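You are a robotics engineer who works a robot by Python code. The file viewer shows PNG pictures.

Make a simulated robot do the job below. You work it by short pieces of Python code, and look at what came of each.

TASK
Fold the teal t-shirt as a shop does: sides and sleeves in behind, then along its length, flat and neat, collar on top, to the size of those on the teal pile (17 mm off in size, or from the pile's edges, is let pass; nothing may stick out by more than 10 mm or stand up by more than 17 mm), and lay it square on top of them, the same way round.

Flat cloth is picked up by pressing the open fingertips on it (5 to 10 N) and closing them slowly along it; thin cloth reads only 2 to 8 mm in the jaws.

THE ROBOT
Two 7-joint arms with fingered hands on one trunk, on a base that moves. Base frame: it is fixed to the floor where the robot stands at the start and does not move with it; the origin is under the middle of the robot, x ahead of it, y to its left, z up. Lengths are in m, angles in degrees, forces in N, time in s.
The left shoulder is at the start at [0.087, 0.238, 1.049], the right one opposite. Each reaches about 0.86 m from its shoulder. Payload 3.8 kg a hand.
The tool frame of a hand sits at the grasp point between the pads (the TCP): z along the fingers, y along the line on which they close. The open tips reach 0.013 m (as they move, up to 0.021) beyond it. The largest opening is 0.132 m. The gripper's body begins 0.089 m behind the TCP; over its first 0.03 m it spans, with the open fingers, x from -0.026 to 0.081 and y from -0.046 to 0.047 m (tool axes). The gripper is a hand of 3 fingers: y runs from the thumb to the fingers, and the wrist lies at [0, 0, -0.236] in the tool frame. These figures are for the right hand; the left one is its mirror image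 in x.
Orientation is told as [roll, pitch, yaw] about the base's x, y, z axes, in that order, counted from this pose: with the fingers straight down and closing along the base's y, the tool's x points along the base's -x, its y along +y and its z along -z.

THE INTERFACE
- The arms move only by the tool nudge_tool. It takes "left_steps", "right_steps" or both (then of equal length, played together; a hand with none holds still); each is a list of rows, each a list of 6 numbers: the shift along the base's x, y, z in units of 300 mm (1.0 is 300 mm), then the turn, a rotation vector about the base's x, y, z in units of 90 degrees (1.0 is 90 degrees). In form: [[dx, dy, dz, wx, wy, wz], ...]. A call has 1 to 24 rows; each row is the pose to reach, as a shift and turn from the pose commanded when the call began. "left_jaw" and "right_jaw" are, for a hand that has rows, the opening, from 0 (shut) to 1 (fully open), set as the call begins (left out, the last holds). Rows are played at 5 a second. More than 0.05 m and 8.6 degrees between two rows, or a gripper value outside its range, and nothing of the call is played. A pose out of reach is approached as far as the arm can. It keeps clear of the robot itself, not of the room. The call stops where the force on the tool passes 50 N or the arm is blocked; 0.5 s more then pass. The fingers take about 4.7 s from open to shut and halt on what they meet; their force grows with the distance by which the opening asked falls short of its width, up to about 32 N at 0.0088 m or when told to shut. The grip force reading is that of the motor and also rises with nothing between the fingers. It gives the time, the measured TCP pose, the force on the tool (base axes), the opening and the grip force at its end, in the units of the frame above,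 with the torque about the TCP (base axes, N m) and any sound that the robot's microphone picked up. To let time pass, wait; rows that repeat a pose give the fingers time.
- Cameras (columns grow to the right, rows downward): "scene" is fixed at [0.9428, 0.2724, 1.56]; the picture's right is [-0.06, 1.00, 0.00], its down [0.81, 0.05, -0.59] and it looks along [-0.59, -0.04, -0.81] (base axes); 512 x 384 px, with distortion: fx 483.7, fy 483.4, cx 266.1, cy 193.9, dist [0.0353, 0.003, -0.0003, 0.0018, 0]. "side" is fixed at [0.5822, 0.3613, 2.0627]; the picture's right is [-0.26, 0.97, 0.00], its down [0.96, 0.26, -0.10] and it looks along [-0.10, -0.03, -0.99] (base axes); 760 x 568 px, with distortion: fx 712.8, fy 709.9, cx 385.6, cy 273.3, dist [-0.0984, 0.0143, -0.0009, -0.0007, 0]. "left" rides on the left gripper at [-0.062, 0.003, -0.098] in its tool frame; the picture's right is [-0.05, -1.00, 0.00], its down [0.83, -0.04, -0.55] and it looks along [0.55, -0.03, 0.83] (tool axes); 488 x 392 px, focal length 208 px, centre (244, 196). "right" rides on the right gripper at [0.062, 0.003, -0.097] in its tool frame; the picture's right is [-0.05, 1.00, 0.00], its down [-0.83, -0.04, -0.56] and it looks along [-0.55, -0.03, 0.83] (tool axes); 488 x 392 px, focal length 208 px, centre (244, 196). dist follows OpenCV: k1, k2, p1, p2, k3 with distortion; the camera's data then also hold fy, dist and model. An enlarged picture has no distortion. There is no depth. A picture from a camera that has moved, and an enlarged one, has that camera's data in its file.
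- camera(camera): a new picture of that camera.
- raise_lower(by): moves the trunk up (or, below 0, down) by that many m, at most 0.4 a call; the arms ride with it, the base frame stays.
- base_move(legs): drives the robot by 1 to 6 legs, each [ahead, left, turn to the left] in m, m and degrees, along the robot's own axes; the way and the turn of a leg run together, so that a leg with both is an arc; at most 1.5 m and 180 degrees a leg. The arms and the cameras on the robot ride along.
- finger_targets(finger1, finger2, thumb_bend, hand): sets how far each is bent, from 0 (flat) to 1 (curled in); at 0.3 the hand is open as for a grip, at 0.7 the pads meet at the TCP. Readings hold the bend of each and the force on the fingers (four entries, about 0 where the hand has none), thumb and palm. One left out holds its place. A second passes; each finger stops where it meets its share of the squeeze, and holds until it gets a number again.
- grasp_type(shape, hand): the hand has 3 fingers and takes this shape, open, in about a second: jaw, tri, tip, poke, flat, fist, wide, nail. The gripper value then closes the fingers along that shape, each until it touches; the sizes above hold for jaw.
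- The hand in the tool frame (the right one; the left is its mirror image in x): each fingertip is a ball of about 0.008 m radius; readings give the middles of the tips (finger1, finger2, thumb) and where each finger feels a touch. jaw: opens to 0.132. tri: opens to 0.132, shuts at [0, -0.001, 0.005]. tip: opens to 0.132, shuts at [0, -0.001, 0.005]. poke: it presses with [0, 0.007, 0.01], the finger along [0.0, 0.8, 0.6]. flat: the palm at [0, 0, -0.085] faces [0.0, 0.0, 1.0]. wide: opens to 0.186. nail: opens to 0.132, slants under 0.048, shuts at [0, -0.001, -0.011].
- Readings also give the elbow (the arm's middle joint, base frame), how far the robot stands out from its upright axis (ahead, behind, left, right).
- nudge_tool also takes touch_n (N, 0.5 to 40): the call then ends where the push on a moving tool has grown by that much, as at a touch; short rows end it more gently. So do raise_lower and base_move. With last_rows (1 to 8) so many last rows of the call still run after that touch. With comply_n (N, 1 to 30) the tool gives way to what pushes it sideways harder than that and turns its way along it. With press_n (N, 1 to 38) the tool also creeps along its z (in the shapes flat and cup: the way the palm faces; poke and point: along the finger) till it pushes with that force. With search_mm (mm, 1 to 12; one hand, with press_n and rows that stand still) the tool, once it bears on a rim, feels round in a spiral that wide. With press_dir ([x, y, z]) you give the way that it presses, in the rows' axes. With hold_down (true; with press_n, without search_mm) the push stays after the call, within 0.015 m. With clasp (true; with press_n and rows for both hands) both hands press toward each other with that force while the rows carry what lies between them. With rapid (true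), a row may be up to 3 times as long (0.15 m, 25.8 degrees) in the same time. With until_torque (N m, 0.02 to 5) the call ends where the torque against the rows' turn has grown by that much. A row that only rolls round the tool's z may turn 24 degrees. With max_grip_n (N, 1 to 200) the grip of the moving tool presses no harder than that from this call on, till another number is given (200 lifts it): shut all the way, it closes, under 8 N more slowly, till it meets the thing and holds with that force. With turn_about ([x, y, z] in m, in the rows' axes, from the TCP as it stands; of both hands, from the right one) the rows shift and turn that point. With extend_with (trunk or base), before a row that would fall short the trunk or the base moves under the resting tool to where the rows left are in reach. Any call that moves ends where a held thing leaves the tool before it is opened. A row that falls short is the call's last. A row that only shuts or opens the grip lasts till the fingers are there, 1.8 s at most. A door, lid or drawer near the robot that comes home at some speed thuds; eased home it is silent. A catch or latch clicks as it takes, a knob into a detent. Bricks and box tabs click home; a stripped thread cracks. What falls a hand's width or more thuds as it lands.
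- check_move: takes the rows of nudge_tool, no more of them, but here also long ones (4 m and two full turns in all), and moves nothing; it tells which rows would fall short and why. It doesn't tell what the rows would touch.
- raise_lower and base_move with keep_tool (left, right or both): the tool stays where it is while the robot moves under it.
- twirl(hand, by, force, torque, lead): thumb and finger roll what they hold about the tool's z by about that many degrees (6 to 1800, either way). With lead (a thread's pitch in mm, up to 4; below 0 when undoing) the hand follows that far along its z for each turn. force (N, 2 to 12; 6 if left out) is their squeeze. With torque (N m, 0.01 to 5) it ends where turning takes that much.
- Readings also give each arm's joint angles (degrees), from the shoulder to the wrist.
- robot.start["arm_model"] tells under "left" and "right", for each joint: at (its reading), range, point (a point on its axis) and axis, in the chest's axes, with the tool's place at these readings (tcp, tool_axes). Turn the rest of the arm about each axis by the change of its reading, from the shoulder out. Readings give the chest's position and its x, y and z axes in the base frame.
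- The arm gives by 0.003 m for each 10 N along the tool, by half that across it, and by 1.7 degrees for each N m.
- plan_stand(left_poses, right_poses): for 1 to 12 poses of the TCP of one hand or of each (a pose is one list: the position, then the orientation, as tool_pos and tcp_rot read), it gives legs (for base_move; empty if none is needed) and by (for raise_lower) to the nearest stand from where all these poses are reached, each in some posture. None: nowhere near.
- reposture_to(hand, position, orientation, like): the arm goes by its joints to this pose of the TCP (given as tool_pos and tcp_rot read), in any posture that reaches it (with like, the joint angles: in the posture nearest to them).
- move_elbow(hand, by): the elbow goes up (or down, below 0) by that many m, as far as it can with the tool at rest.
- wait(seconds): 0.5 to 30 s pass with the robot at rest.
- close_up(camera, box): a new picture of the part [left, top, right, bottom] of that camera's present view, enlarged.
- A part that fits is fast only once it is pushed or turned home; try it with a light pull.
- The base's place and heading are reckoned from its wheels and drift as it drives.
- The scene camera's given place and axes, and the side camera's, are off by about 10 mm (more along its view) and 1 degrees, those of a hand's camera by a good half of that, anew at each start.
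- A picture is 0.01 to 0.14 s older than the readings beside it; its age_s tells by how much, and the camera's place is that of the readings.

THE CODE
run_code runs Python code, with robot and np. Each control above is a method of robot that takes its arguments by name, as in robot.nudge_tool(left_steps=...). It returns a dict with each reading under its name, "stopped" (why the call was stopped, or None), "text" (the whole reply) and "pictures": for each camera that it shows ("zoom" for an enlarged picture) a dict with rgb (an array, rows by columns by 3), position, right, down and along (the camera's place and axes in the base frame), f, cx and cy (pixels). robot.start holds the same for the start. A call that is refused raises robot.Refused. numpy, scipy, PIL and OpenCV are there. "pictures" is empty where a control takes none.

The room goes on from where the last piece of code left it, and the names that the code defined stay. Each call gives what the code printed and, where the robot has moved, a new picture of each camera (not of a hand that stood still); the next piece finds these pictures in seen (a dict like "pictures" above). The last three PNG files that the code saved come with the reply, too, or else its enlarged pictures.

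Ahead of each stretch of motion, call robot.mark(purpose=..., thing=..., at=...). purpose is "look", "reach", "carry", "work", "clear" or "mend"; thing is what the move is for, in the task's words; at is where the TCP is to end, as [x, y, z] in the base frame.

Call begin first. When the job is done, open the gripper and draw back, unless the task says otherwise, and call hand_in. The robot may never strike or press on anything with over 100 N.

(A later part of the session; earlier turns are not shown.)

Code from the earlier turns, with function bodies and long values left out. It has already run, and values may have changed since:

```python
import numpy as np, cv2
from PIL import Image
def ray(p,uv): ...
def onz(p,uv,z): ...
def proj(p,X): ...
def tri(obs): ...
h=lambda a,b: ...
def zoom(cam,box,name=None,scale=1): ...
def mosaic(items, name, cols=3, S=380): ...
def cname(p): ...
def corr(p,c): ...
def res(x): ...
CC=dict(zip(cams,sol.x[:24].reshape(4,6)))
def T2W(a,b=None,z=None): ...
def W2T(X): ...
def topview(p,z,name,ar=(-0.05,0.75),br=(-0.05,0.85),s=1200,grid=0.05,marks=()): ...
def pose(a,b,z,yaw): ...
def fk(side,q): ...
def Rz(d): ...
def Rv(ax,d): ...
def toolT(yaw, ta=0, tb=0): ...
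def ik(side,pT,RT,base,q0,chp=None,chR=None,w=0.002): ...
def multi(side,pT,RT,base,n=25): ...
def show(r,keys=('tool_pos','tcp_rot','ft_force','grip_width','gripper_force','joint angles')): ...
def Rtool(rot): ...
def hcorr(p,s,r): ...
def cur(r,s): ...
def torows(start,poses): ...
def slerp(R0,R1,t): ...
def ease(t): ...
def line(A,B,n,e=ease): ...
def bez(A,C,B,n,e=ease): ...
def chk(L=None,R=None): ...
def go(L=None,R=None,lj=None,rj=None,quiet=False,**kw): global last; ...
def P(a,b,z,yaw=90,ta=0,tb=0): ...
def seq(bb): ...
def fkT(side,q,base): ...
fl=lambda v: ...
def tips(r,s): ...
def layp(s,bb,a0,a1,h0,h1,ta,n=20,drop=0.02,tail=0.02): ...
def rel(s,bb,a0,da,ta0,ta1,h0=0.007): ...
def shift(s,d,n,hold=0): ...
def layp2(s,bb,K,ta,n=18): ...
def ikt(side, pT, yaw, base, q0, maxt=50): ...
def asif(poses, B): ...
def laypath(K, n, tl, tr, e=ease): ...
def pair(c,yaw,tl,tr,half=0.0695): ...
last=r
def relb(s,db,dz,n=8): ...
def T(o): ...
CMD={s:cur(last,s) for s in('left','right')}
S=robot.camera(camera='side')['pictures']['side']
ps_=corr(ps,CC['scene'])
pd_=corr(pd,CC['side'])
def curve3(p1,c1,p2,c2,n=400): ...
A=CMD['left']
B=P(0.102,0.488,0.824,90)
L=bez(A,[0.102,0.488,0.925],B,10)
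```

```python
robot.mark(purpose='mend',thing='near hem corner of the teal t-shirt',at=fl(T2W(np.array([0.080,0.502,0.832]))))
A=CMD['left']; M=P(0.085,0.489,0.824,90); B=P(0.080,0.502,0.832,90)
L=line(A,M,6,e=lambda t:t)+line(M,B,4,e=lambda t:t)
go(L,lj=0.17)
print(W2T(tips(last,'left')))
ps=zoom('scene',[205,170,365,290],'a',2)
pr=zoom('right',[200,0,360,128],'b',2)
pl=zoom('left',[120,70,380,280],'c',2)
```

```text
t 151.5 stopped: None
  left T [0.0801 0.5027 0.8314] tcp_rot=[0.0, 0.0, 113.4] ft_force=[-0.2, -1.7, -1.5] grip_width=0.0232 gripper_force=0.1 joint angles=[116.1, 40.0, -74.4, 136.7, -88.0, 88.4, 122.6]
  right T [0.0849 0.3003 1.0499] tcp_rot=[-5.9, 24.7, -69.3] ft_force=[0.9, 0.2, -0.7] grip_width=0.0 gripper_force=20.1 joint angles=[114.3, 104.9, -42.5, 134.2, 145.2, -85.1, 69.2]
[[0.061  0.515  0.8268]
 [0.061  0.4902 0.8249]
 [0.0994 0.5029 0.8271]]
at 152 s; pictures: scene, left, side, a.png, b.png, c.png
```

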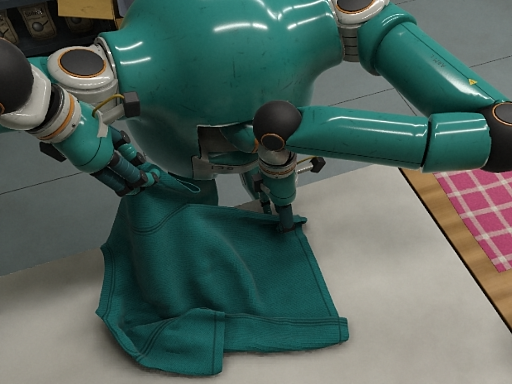

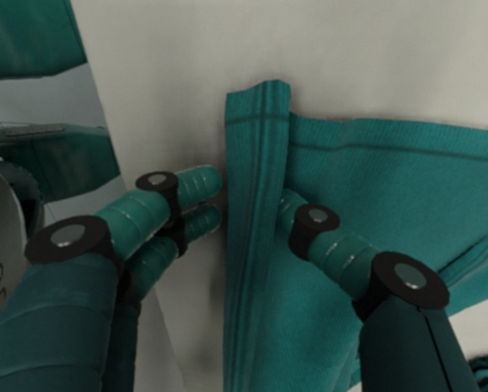

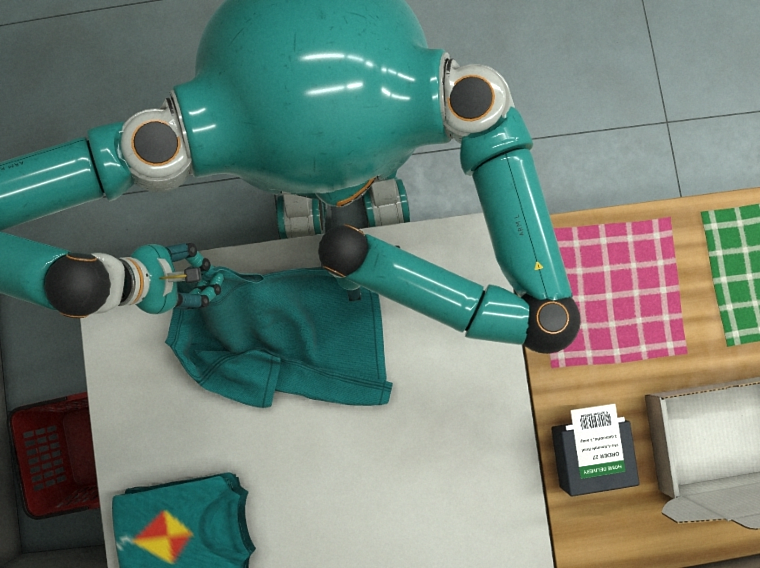

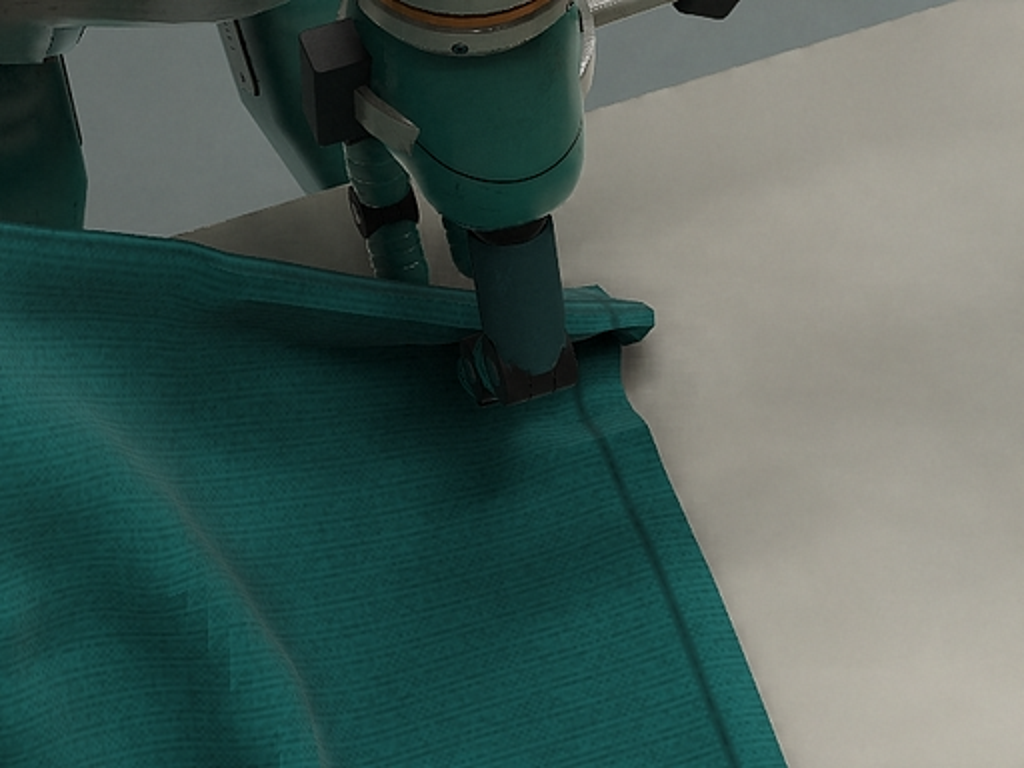

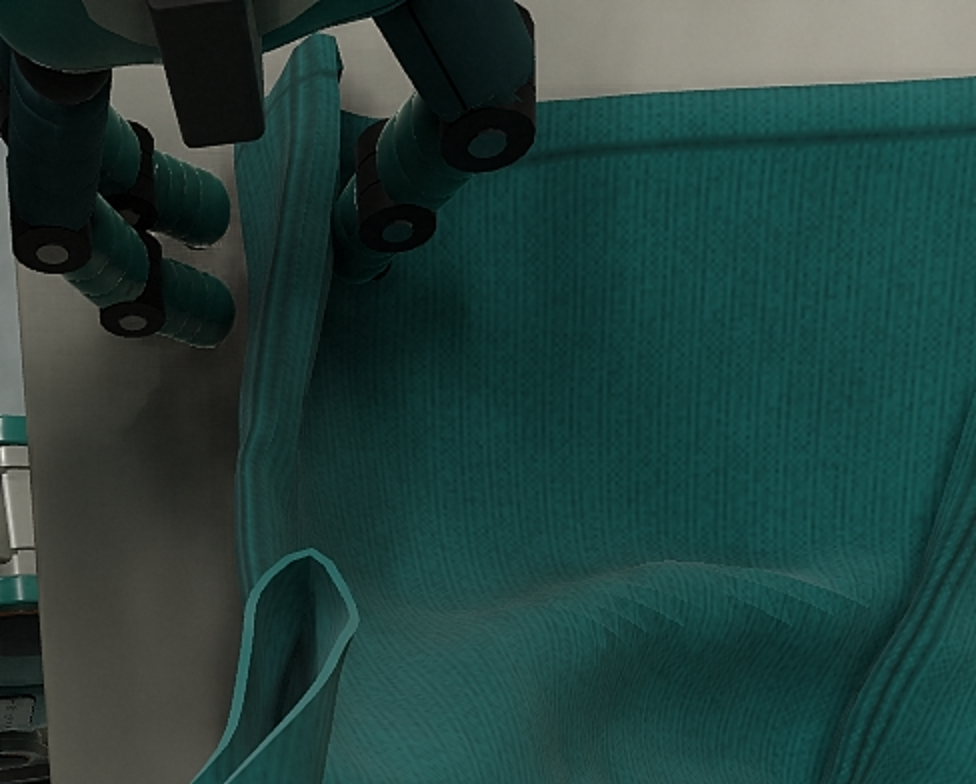

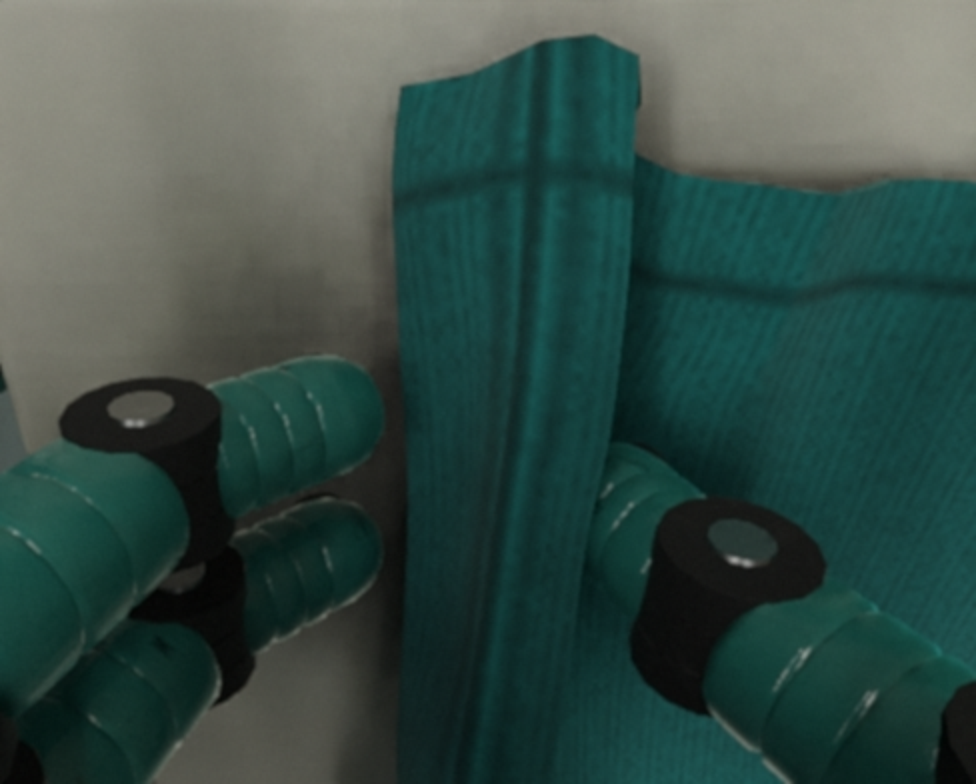

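```python
ps_=corr(ps,CC['scene']); pl_=hcorr(pl,'left',last); pr_=hcorr(pr,'right',last)
print('seam x hemline',T([(pl_,h(535,175)),(pr_,h(320,75))]),T([(pl_,h(535,175)),(ps_,h(612,302))]))
print('seam end',T([(pl_,h(540,42)),(pr_,h(320,35))]),T([(pl_,h(540,42)),(ps_,h(642,303))]))
print('edge end',T([(pl_,h(638,56)),(pr_,h(337,42))]),T([(pl_,h(638,56)),(ps_,h(653,325))]))
print('fold end',T([(pl_,h(401,87)),(ps_,h(600,286))]))
print('inner end',T([(pl_,h(640,100)),(ps_,h(640,342))]))
```

```text
seam x hemline (array([0.0899, 0.5415, 0.8165]), [0.0029, 0.0029]) (array([0.0848, 0.5414, 0.8263]), [0.0022, 0.0022])
seam end (array([0.0898, 0.5552, 0.8091]), [0.0032, 0.0032]) (array([0.0842, 0.5525, 0.8194]), [0.0033, 0.0033])
edge end (array([0.0978, 0.5538, 0.8094]), [0.0007, 0.0007]) (array([0.0942, 0.5518, 0.823 ]), [0.0036, 0.0036])
fold end (array([0.0681, 0.5461, 0.8081]), [0.0031, 0.0031])
inner end (array([0.096 , 0.5473, 0.8188]), [0.0036, 0.0036])
at 152 s; pictures: none, as the robot has not moved
```

```python
robot.mark(purpose='mend',thing='near hem corner of the teal t-shirt',at=fl(T2W(np.array([0.074,0.505,0.828]))))
A=CMD['left']; B=P(0.074,0.505,0.828,90)
L=line(A,B,4,e=lambda t:t)+[B]*3
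go(L,lj=0)
print(W2T(tips(last,'left')))
ps=zoom('scene',[205,170,365,290],'a',2)
pr=zoom('right',[200,0,360,128],'b',2)
pl=zoom('left',[120,70,380,280],'c',2)
```

```text
t 153.4 stopped: None
  left T [0.074  0.5058 0.8275] tcp_rot=[0.1, -0.1, 113.4] ft_force=[-0.3, -1.8, -1.2] grip_width=0.0 gripper_force=12.3 joint angles=[115.7, 39.8, -74.8, 138.0, -88.7, 88.3, 123.9]
  right T [0.0849 0.3002 1.0499] tcp_rot=[-5.9, 24.7, -69.3] ft_force=[0.7, 0.1, -0.7] grip_width=0.0 gripper_force=19.8 joint angles=[114.3, 104.9, -42.5, 134.2, 145.2, -85.1, 69.2]
[[0.0686 0.5181 0.8216]
 [0.0683 0.4944 0.8217]
 [0.0852 0.5065 0.8219]]
at 154 s; pictures: scene, left, side, a.png, b.png, c.png
```

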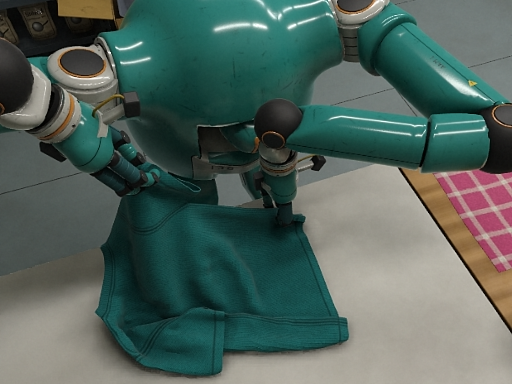

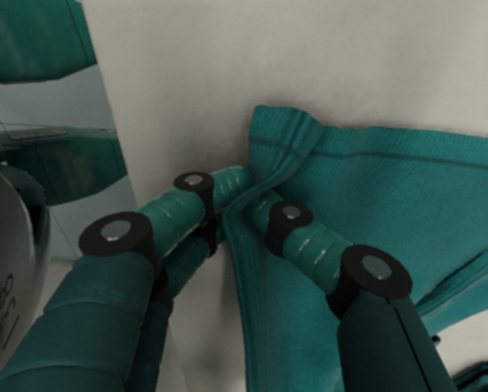

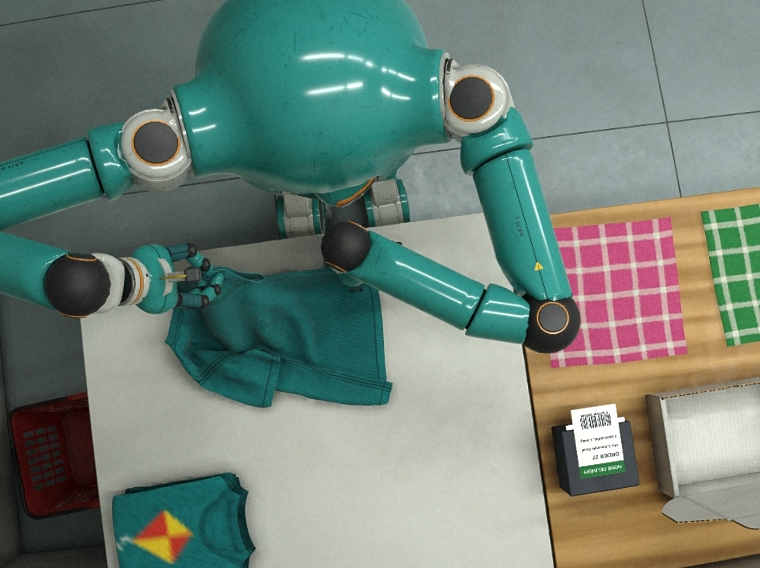

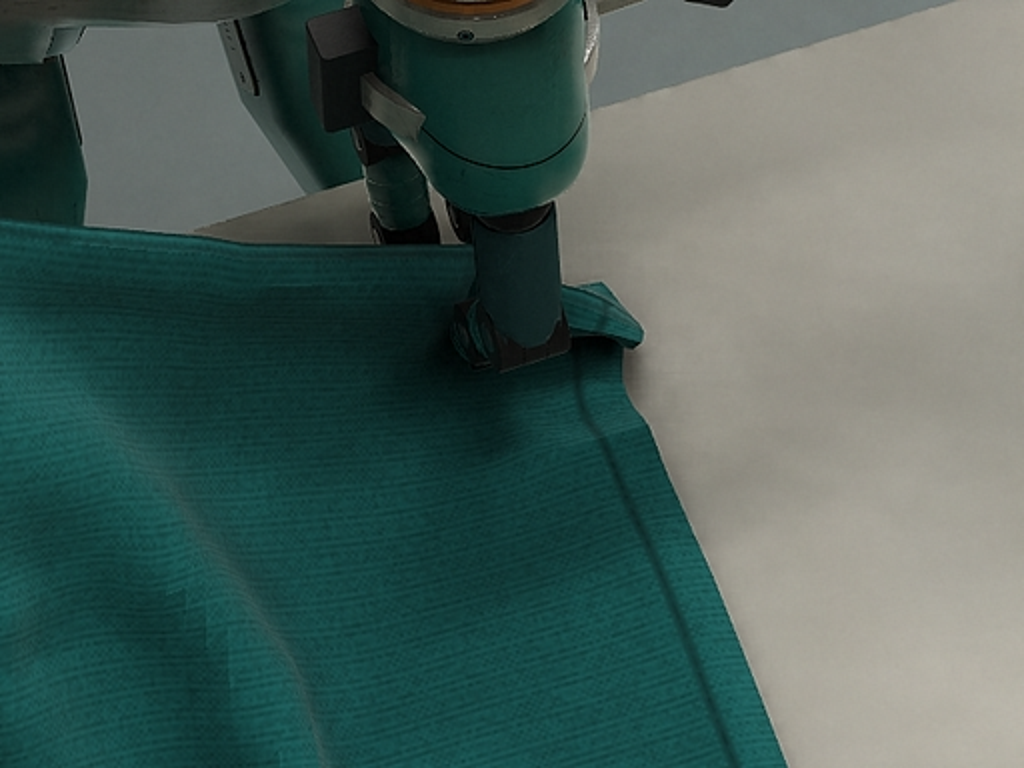

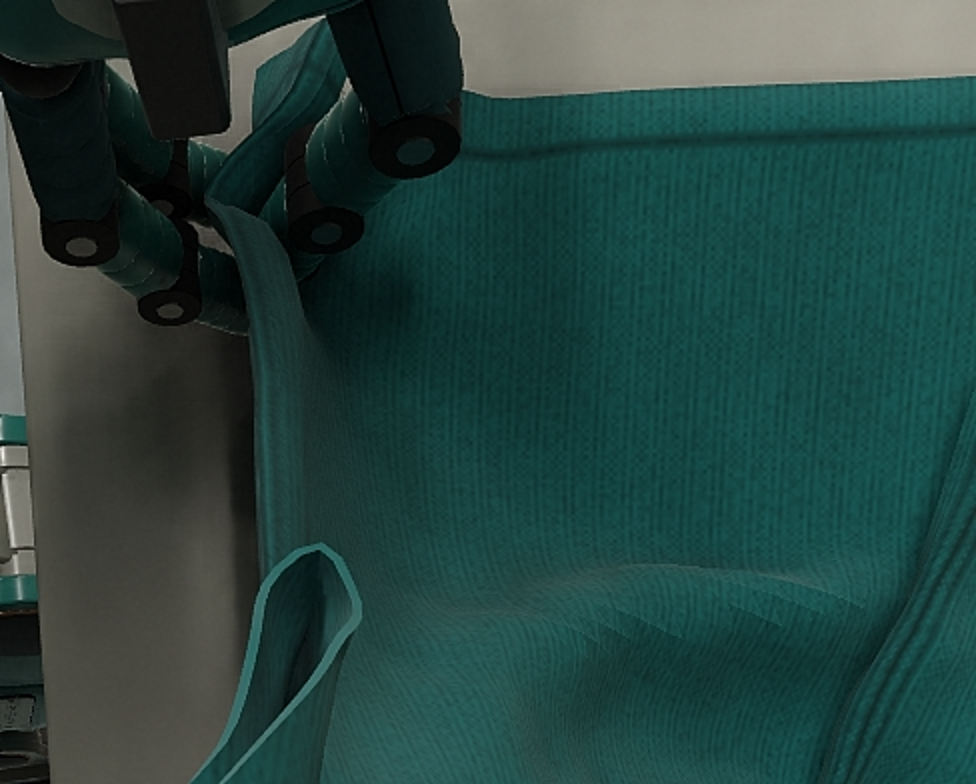

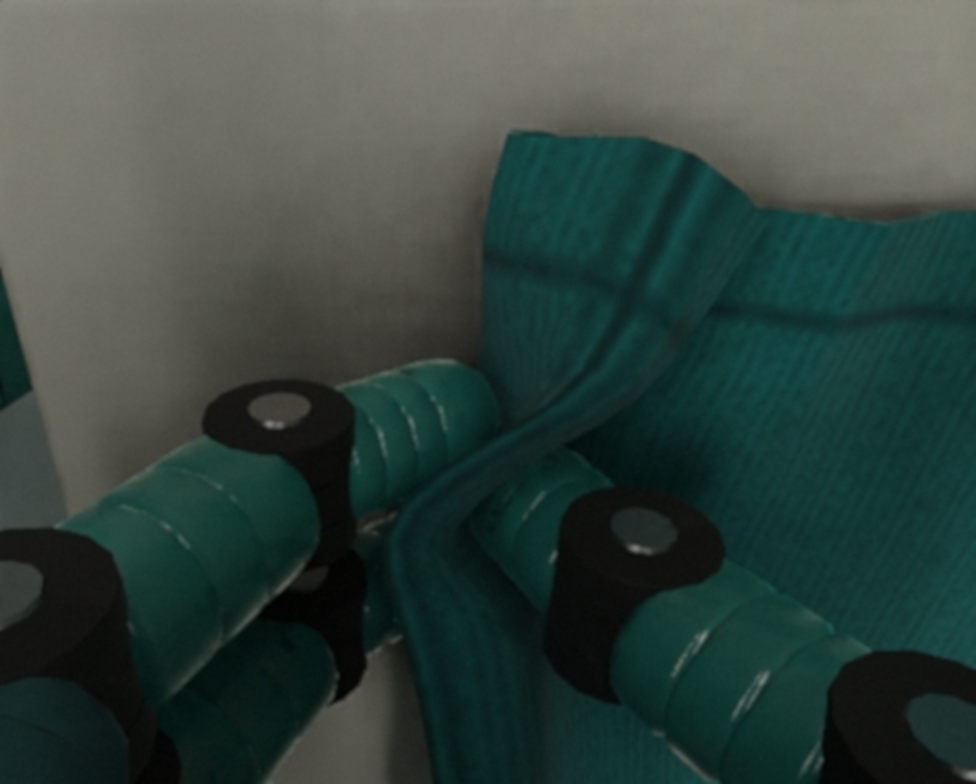

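```python
for a,ta in[(0.42,35),(0.46,45),(0.50,50),(0.50,60),(0.54,65)]:
    BL=P(a,0.70,1.22,90,ta,-5); BR=P(a,0.418,1.315,-90,ta,25)
    L=bez(CMD['left'],[0.16,0.62,1.15],BL,22); R=bez(CMD['right'],[0.16,0.37,1.26],BR,22)
    print(a,ta,chk(L,R).split('left fingertips')[0][:600])
```

```text
0.42 35 every row is in reach

0.46 45 every row is in reach

0.5 50 every row is in reach

0.5 60 every row is in reach

0.54 65 every row is in reach
at 155 s; pictures: scene, side
```

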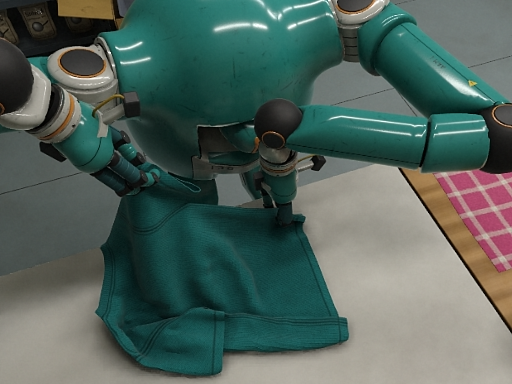

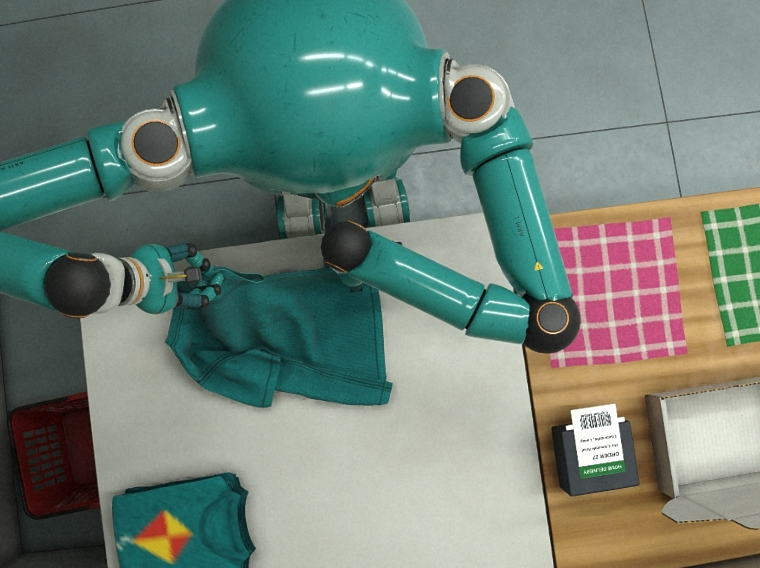

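```python
BL=P(0.46,0.70,1.23,90,45,-5); BR=P(0.46,0.418,1.325,-90,45,25)
robot.mark(purpose='mend',thing='teal t-shirt',at=fl(T2W(BL[0])))
L=bez(CMD['left'],[0.16,0.62,1.16],BL,24); R=bez(CMD['right'],[0.16,0.37,1.27],BR,24)
print(max(np.linalg.norm(l[0]-r[0]) for l,r in zip(L,R)))
go(L,R)
robot.wait(seconds=1.0)
C_=robot.camera(camera='scene')['pictures']['scene']
Image.fromarray(C_['rgb']).resize((1024,768),Image.BICUBIC).save('a.png')
```

```text
0.3000154764083665
t 160.4 stopped: None
  left T [0.4609 0.7004 1.2291] tcp_rot=[-44.9, 3.8, 109.5] ft_force=[-0.8, -1.0, -5.3] grip_width=0.0 gripper_force=14.4 joint angles=[139.4, 68.3, -61.8, 78.2, -98.3, 89.8, 39.8]
  right T [0.4598 0.4184 1.3243] tcp_rot=[47.5, 17.2, -48.8] ft_force=[2.2, 0.6, -0.9] grip_width=0.0 gripper_force=19.7 joint angles=[148.1, 47.5, -53.3, 51.1, 86.9, -88.0, 32.1]
at 162 s; pictures: scene, right, left, side, a.png
```

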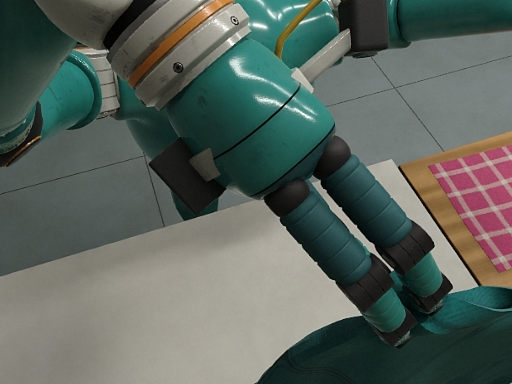

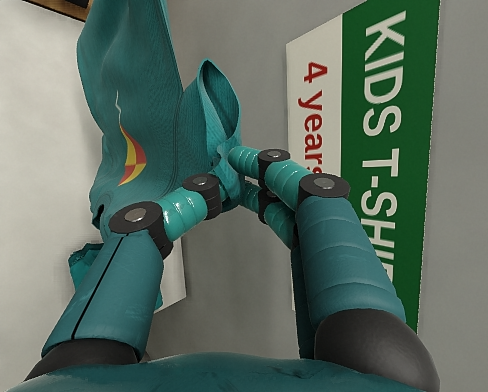

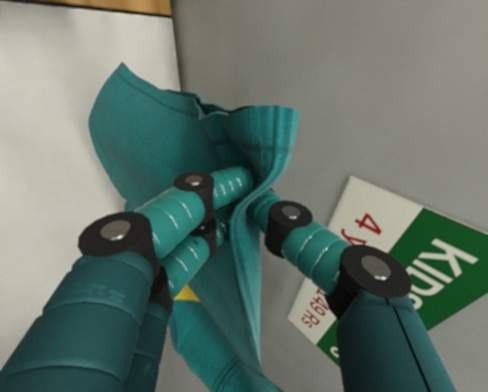

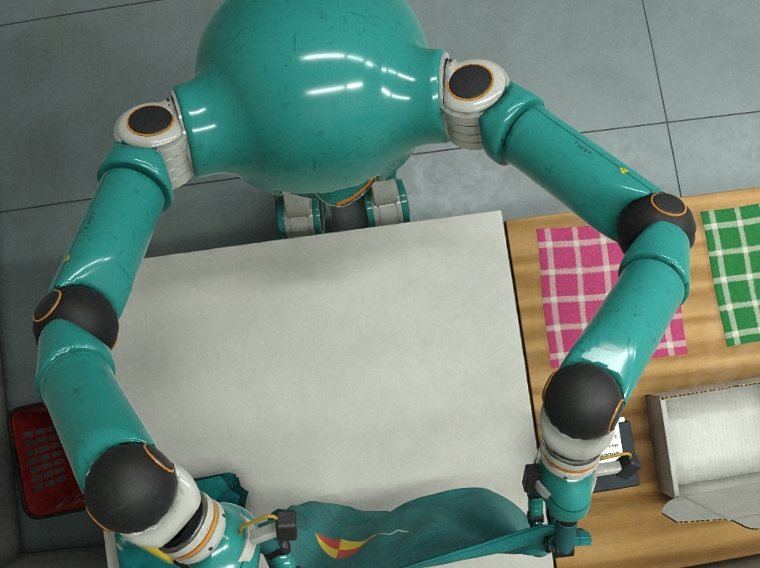

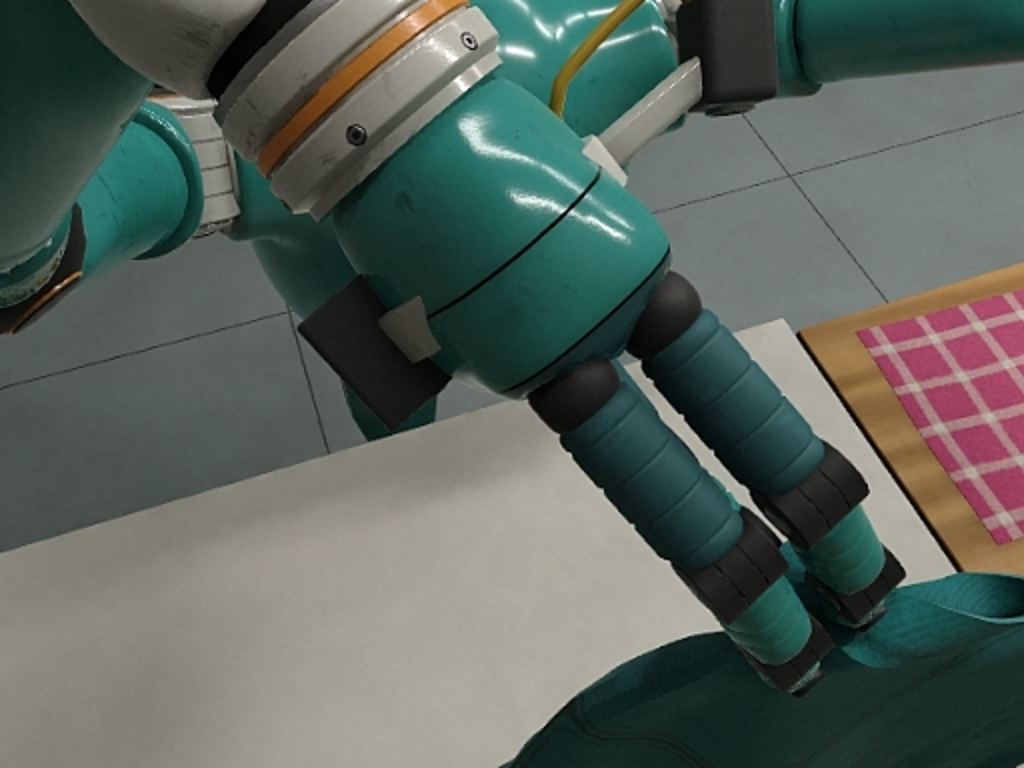

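```python
pr=zoom('right',[20,0,300,300],'a',2)
pl=zoom('left',[60,40,330,392],'b',2)
pd=zoom('side',[230,400,620,568],'c',2)
print(W2T(np.array(C_['position'])))
```

```text
[0.5167 0.3272 1.56  ]
at 163 s; pictures: a.png, b.png, c.png
```

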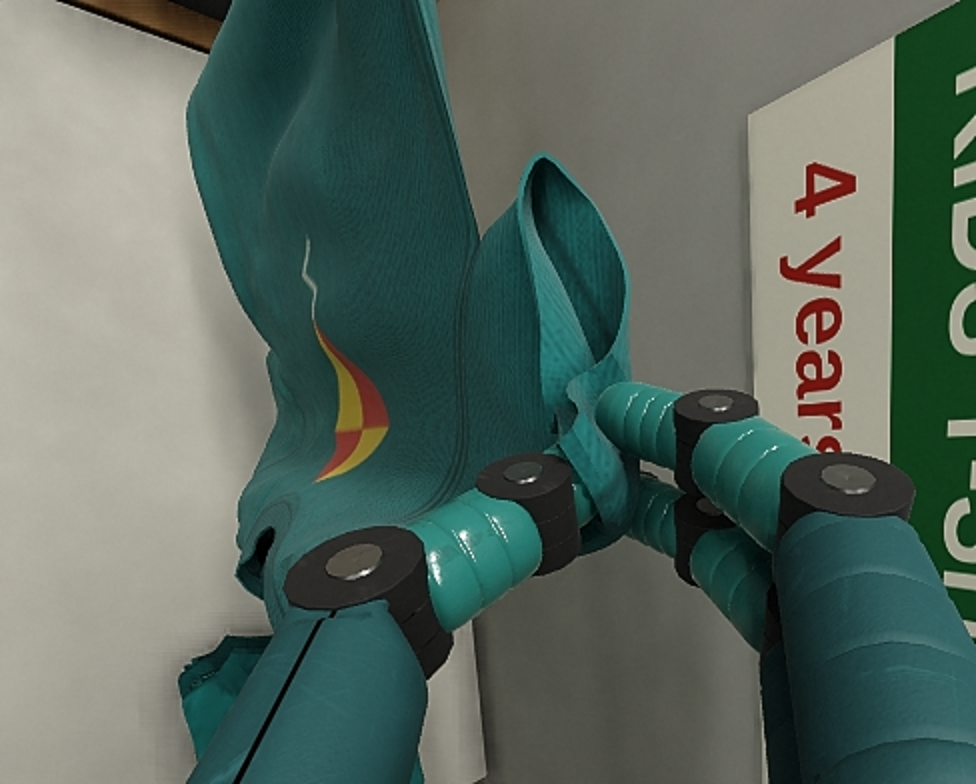

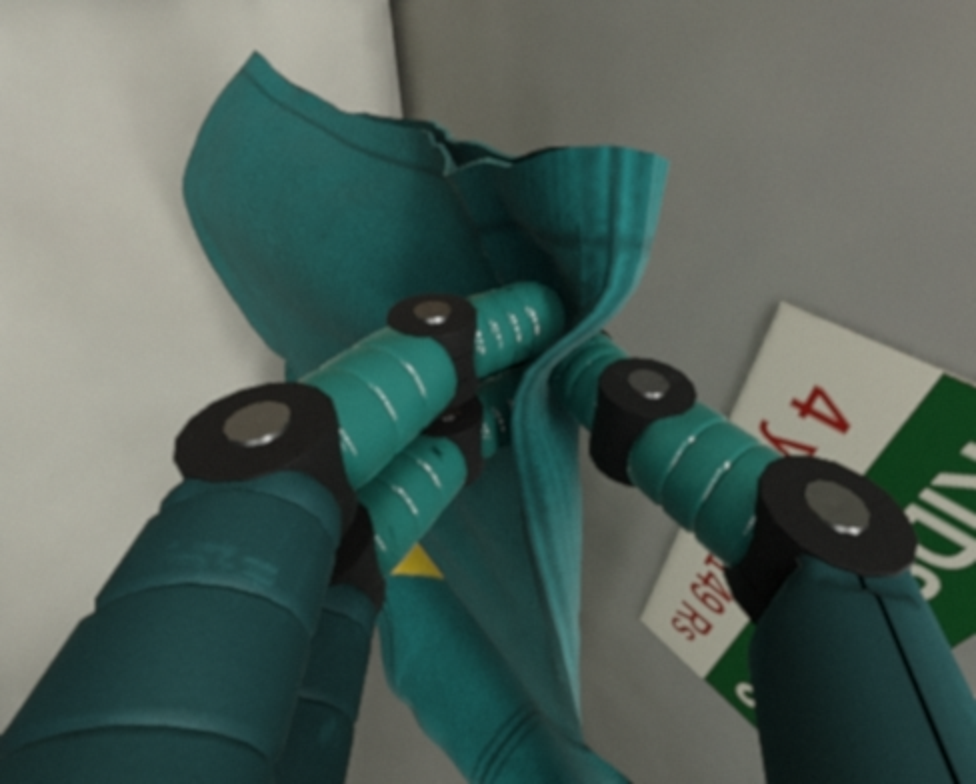

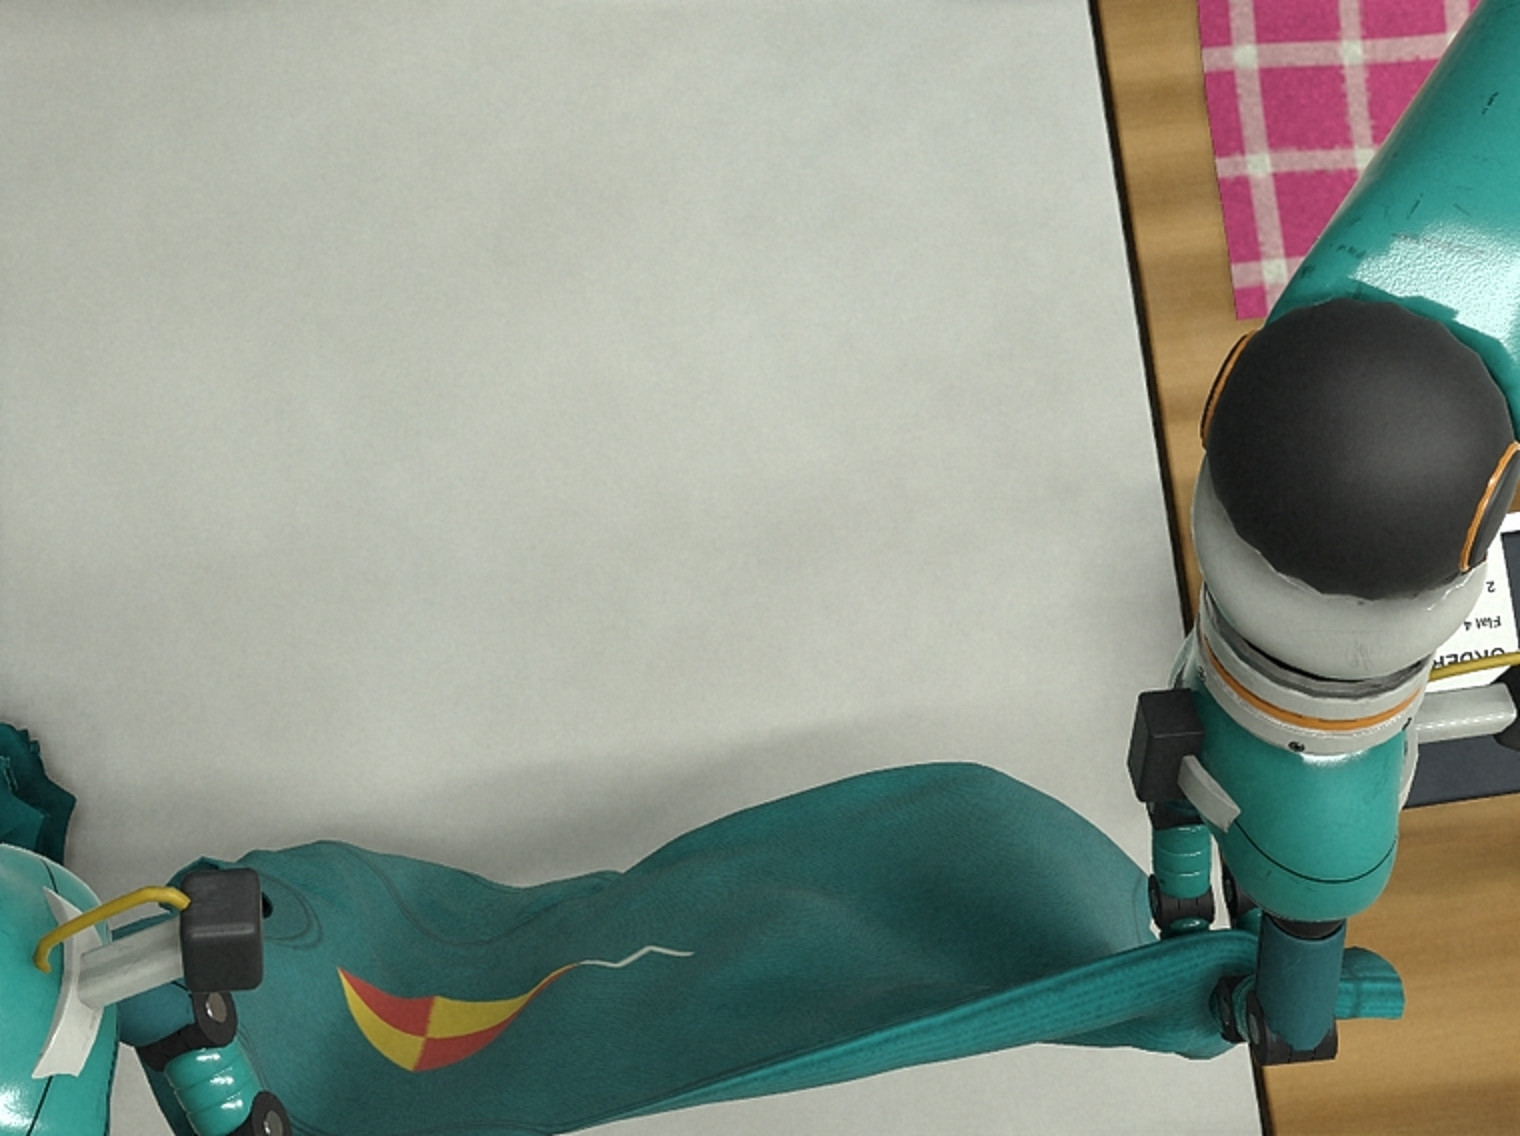

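```python
FL=P(0.555,0.70,1.238,90,60,-5); FR=P(0.555,0.418,1.333,-90,60,25)
EL=P(0.108,0.70,0.852,90,-5,0); ER=P(0.07,0.415,0.942,-100,-10,20)
L1=line(CMD['left'],FL,6); R1=line(CMD['right'],FR,6)
L2=line(FL,EL,24); R2=line(FR,ER,24)
print(chk(L1+L2[1::2],R1+R2[1::2]))
```

```text
left hand would fall short: row 18 (row 18: joint 4, 6 at its end (1 is at the shoulder); short by 0.007 m and 1.0 degrees; another posture of the arm reaches the last pose; with extend_with the robot looks for a place from which the rows are in reach)
left fingertips at the last pose, as now bent (base frame): [[0.413, 0.466, 0.847], [0.422, 0.444, 0.846], [0.429, 0.46, 0.846]]
right fingertips at the last pose, as now bent (base frame): [[0.499, 0.194, 0.939], [0.503, 0.171, 0.931], [0.492, 0.18, 0.938]]
at 163 s; pictures: scene, side
```

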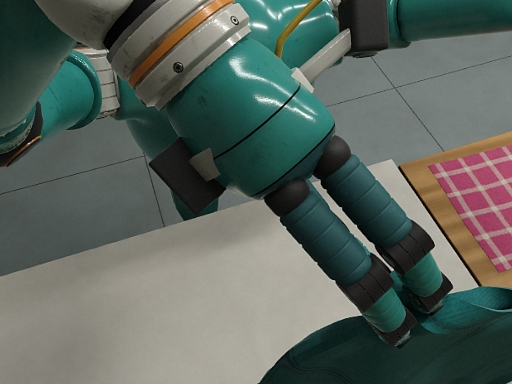

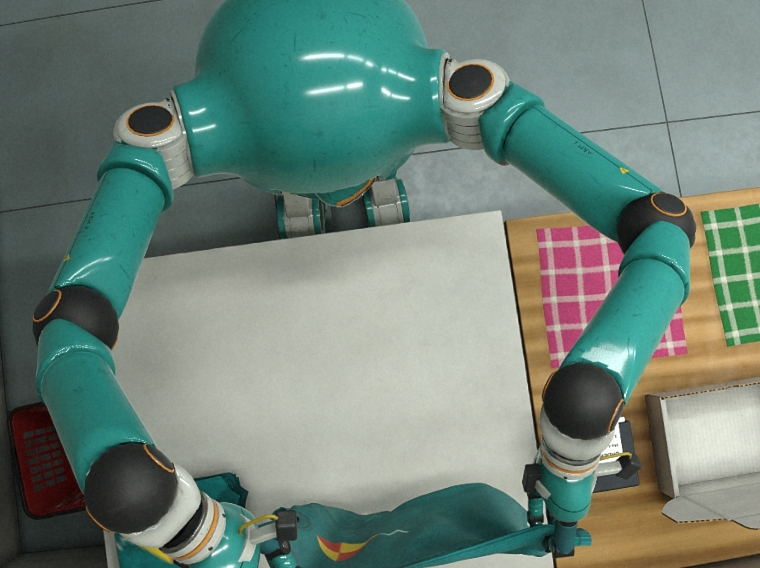

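```python
for ta,tb in[(-15,0),(-15,-8),(-20,-5)]:
    EL=P(0.108,0.70,0.852,90,ta,tb)
    L2=line(FL,EL,24)
    print(ta,tb,chk(L1+L2[1::2],R1+R2[1::2]).split('left fingertips')[0])
```

```text
-15 0 every row is in reach

-15 -8 every row is in reach

-20 -5 every row is in reach
at 163 s; pictures: scene, side
```

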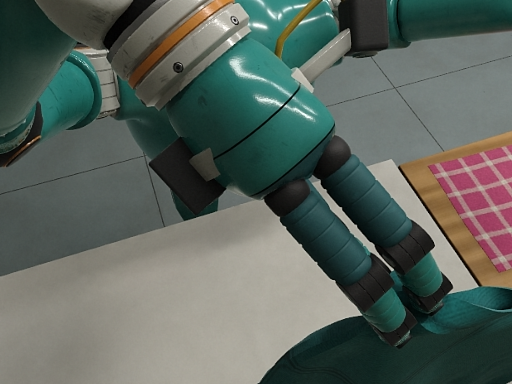

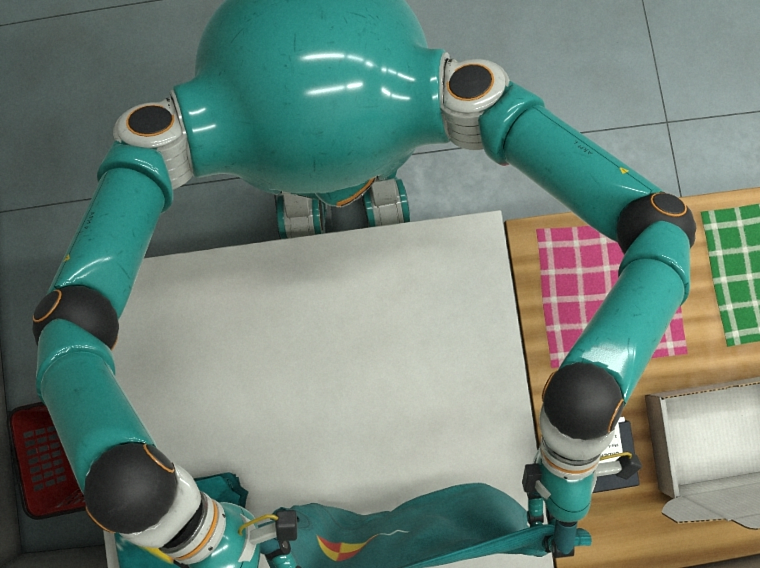

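```python
EL=P(0.113,0.70,0.852,90,-15,0); ER=P(0.075,0.415,0.942,-100,-10,20)
robot.mark(purpose='mend',thing='teal t-shirt',at=fl(T2W(EL[0])))
go(line(CMD['left'],FL,8),line(CMD['right'],FR,8),quiet=True)
L2=line(FL,EL,24); R2=line(FR,ER,24)
go(L2,R2)
def look(name='a',ar=(-0.05,0.62),br=(0.15,0.85),s=1400,z=0.806,marks=()):
    global S,C_
    S=zoom('side',[130,150,690,568]); C_=robot.camera(camera='scene')['pictures']['scene']
    topview(corr(S,CC['side']),z,name,ar=ar,br=br,s=s,marks=marks)
look('a'); Image.fromarray(C_['rgb']).resize((1024,768),Image.BICUBIC).save('b.png')
```

```text
t 170.9 stopped: None
  left T [0.113  0.7001 0.8514] tcp_rot=[15.1, -0.1, 113.1] ft_force=[-0.3, -2.2, -0.1] grip_width=0.0 gripper_force=14.3 joint angles=[106.7, 85.6, -72.8, 137.1, -69.0, 86.8, 75.3]
  right T [0.075  0.4153 0.9421] tcp_rot=[-14.1, 17.3, -80.9] ft_force=[0.5, 1.0, -0.5] grip_width=0.0 gripper_force=19.7 joint angles=[113.6, 72.2, -55.6, 142.6, 118.8, -74.0, 110.0]
at 171 s; pictures: scene, right, left, side, a.png, b.png
```

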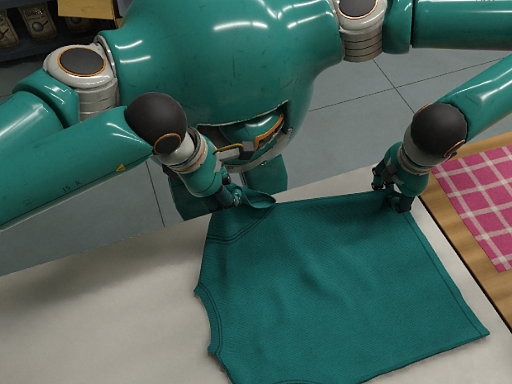

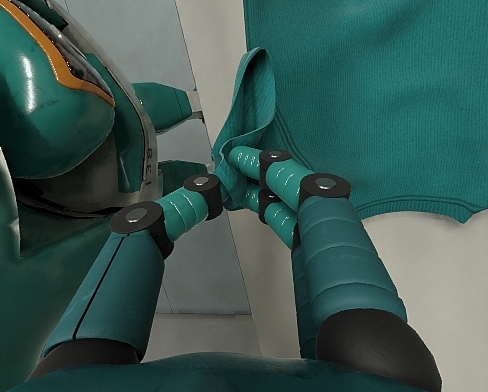

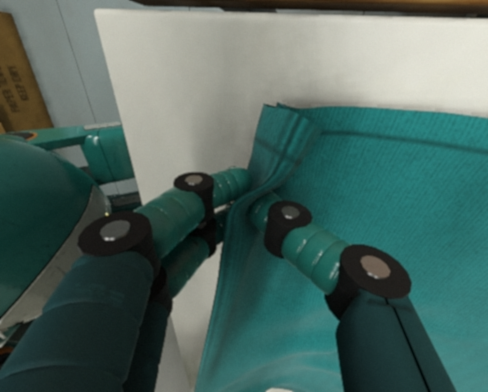

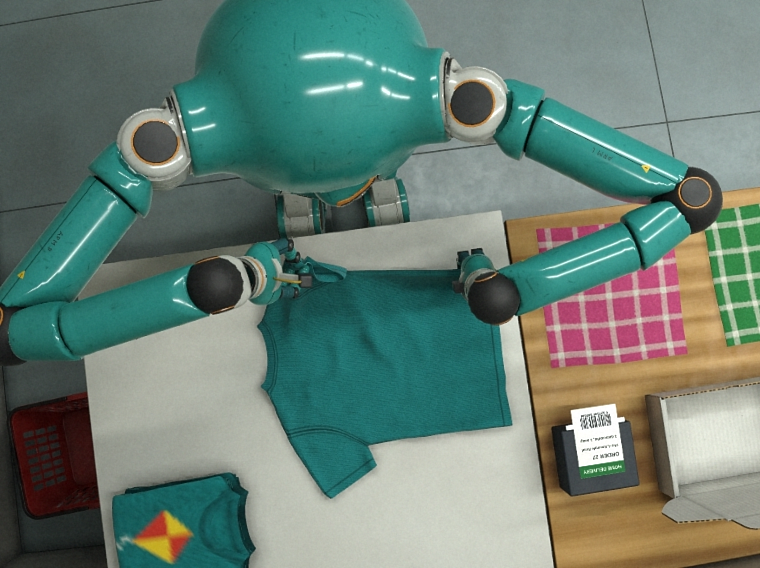

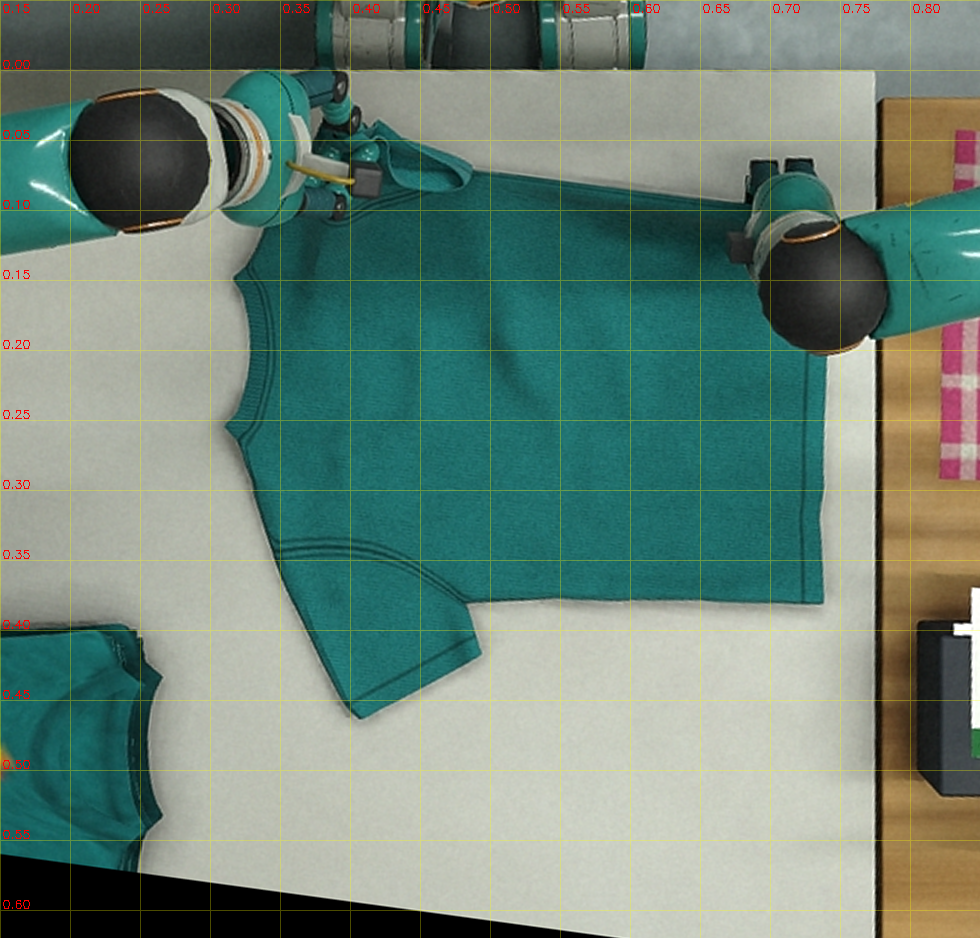

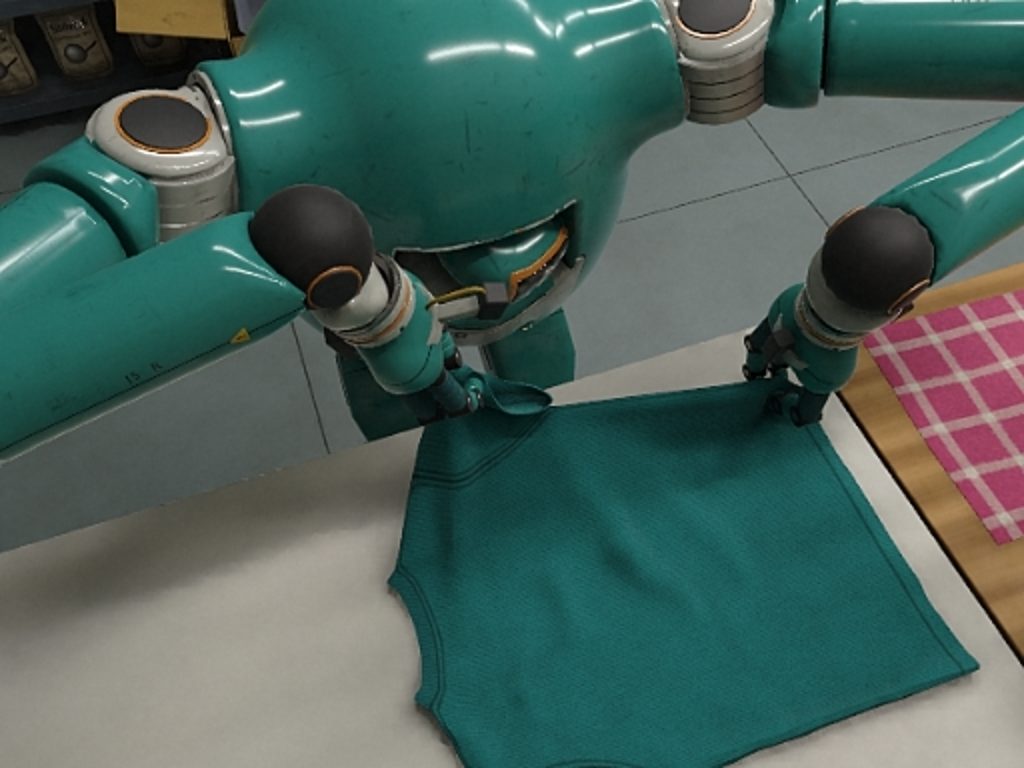

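```python
pz=zoom('side',[240,220,530,510]); pz_=corr(pz,CC['side'])
topview(pz_,0.806,'a',ar=(0.03,0.48),br=(0.28,0.77),s=2400,grid=0.05)
ps=zoom('scene',[170,150,500,384],'b',2)
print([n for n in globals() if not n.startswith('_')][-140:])
```

```text
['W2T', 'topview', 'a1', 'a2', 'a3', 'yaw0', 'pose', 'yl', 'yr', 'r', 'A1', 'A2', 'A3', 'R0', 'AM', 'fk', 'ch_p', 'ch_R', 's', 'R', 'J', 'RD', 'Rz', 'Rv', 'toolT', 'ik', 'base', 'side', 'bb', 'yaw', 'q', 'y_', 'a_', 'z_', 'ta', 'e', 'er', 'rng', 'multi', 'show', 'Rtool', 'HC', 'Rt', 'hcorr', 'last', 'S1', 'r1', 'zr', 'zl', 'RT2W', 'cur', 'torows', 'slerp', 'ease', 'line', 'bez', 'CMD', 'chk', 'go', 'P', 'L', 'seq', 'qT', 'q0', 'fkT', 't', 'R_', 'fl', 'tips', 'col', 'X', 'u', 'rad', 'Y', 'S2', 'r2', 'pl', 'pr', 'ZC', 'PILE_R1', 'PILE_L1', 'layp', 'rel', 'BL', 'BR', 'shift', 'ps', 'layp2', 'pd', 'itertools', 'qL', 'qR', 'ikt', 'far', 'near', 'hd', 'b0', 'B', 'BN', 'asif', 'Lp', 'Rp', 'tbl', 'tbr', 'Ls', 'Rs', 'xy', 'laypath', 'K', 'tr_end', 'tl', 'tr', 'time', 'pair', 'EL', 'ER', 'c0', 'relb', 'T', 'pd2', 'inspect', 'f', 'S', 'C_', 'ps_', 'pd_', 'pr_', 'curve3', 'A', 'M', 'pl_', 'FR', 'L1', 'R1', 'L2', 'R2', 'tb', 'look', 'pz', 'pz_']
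at 172 s; pictures: a.png, b.png
```

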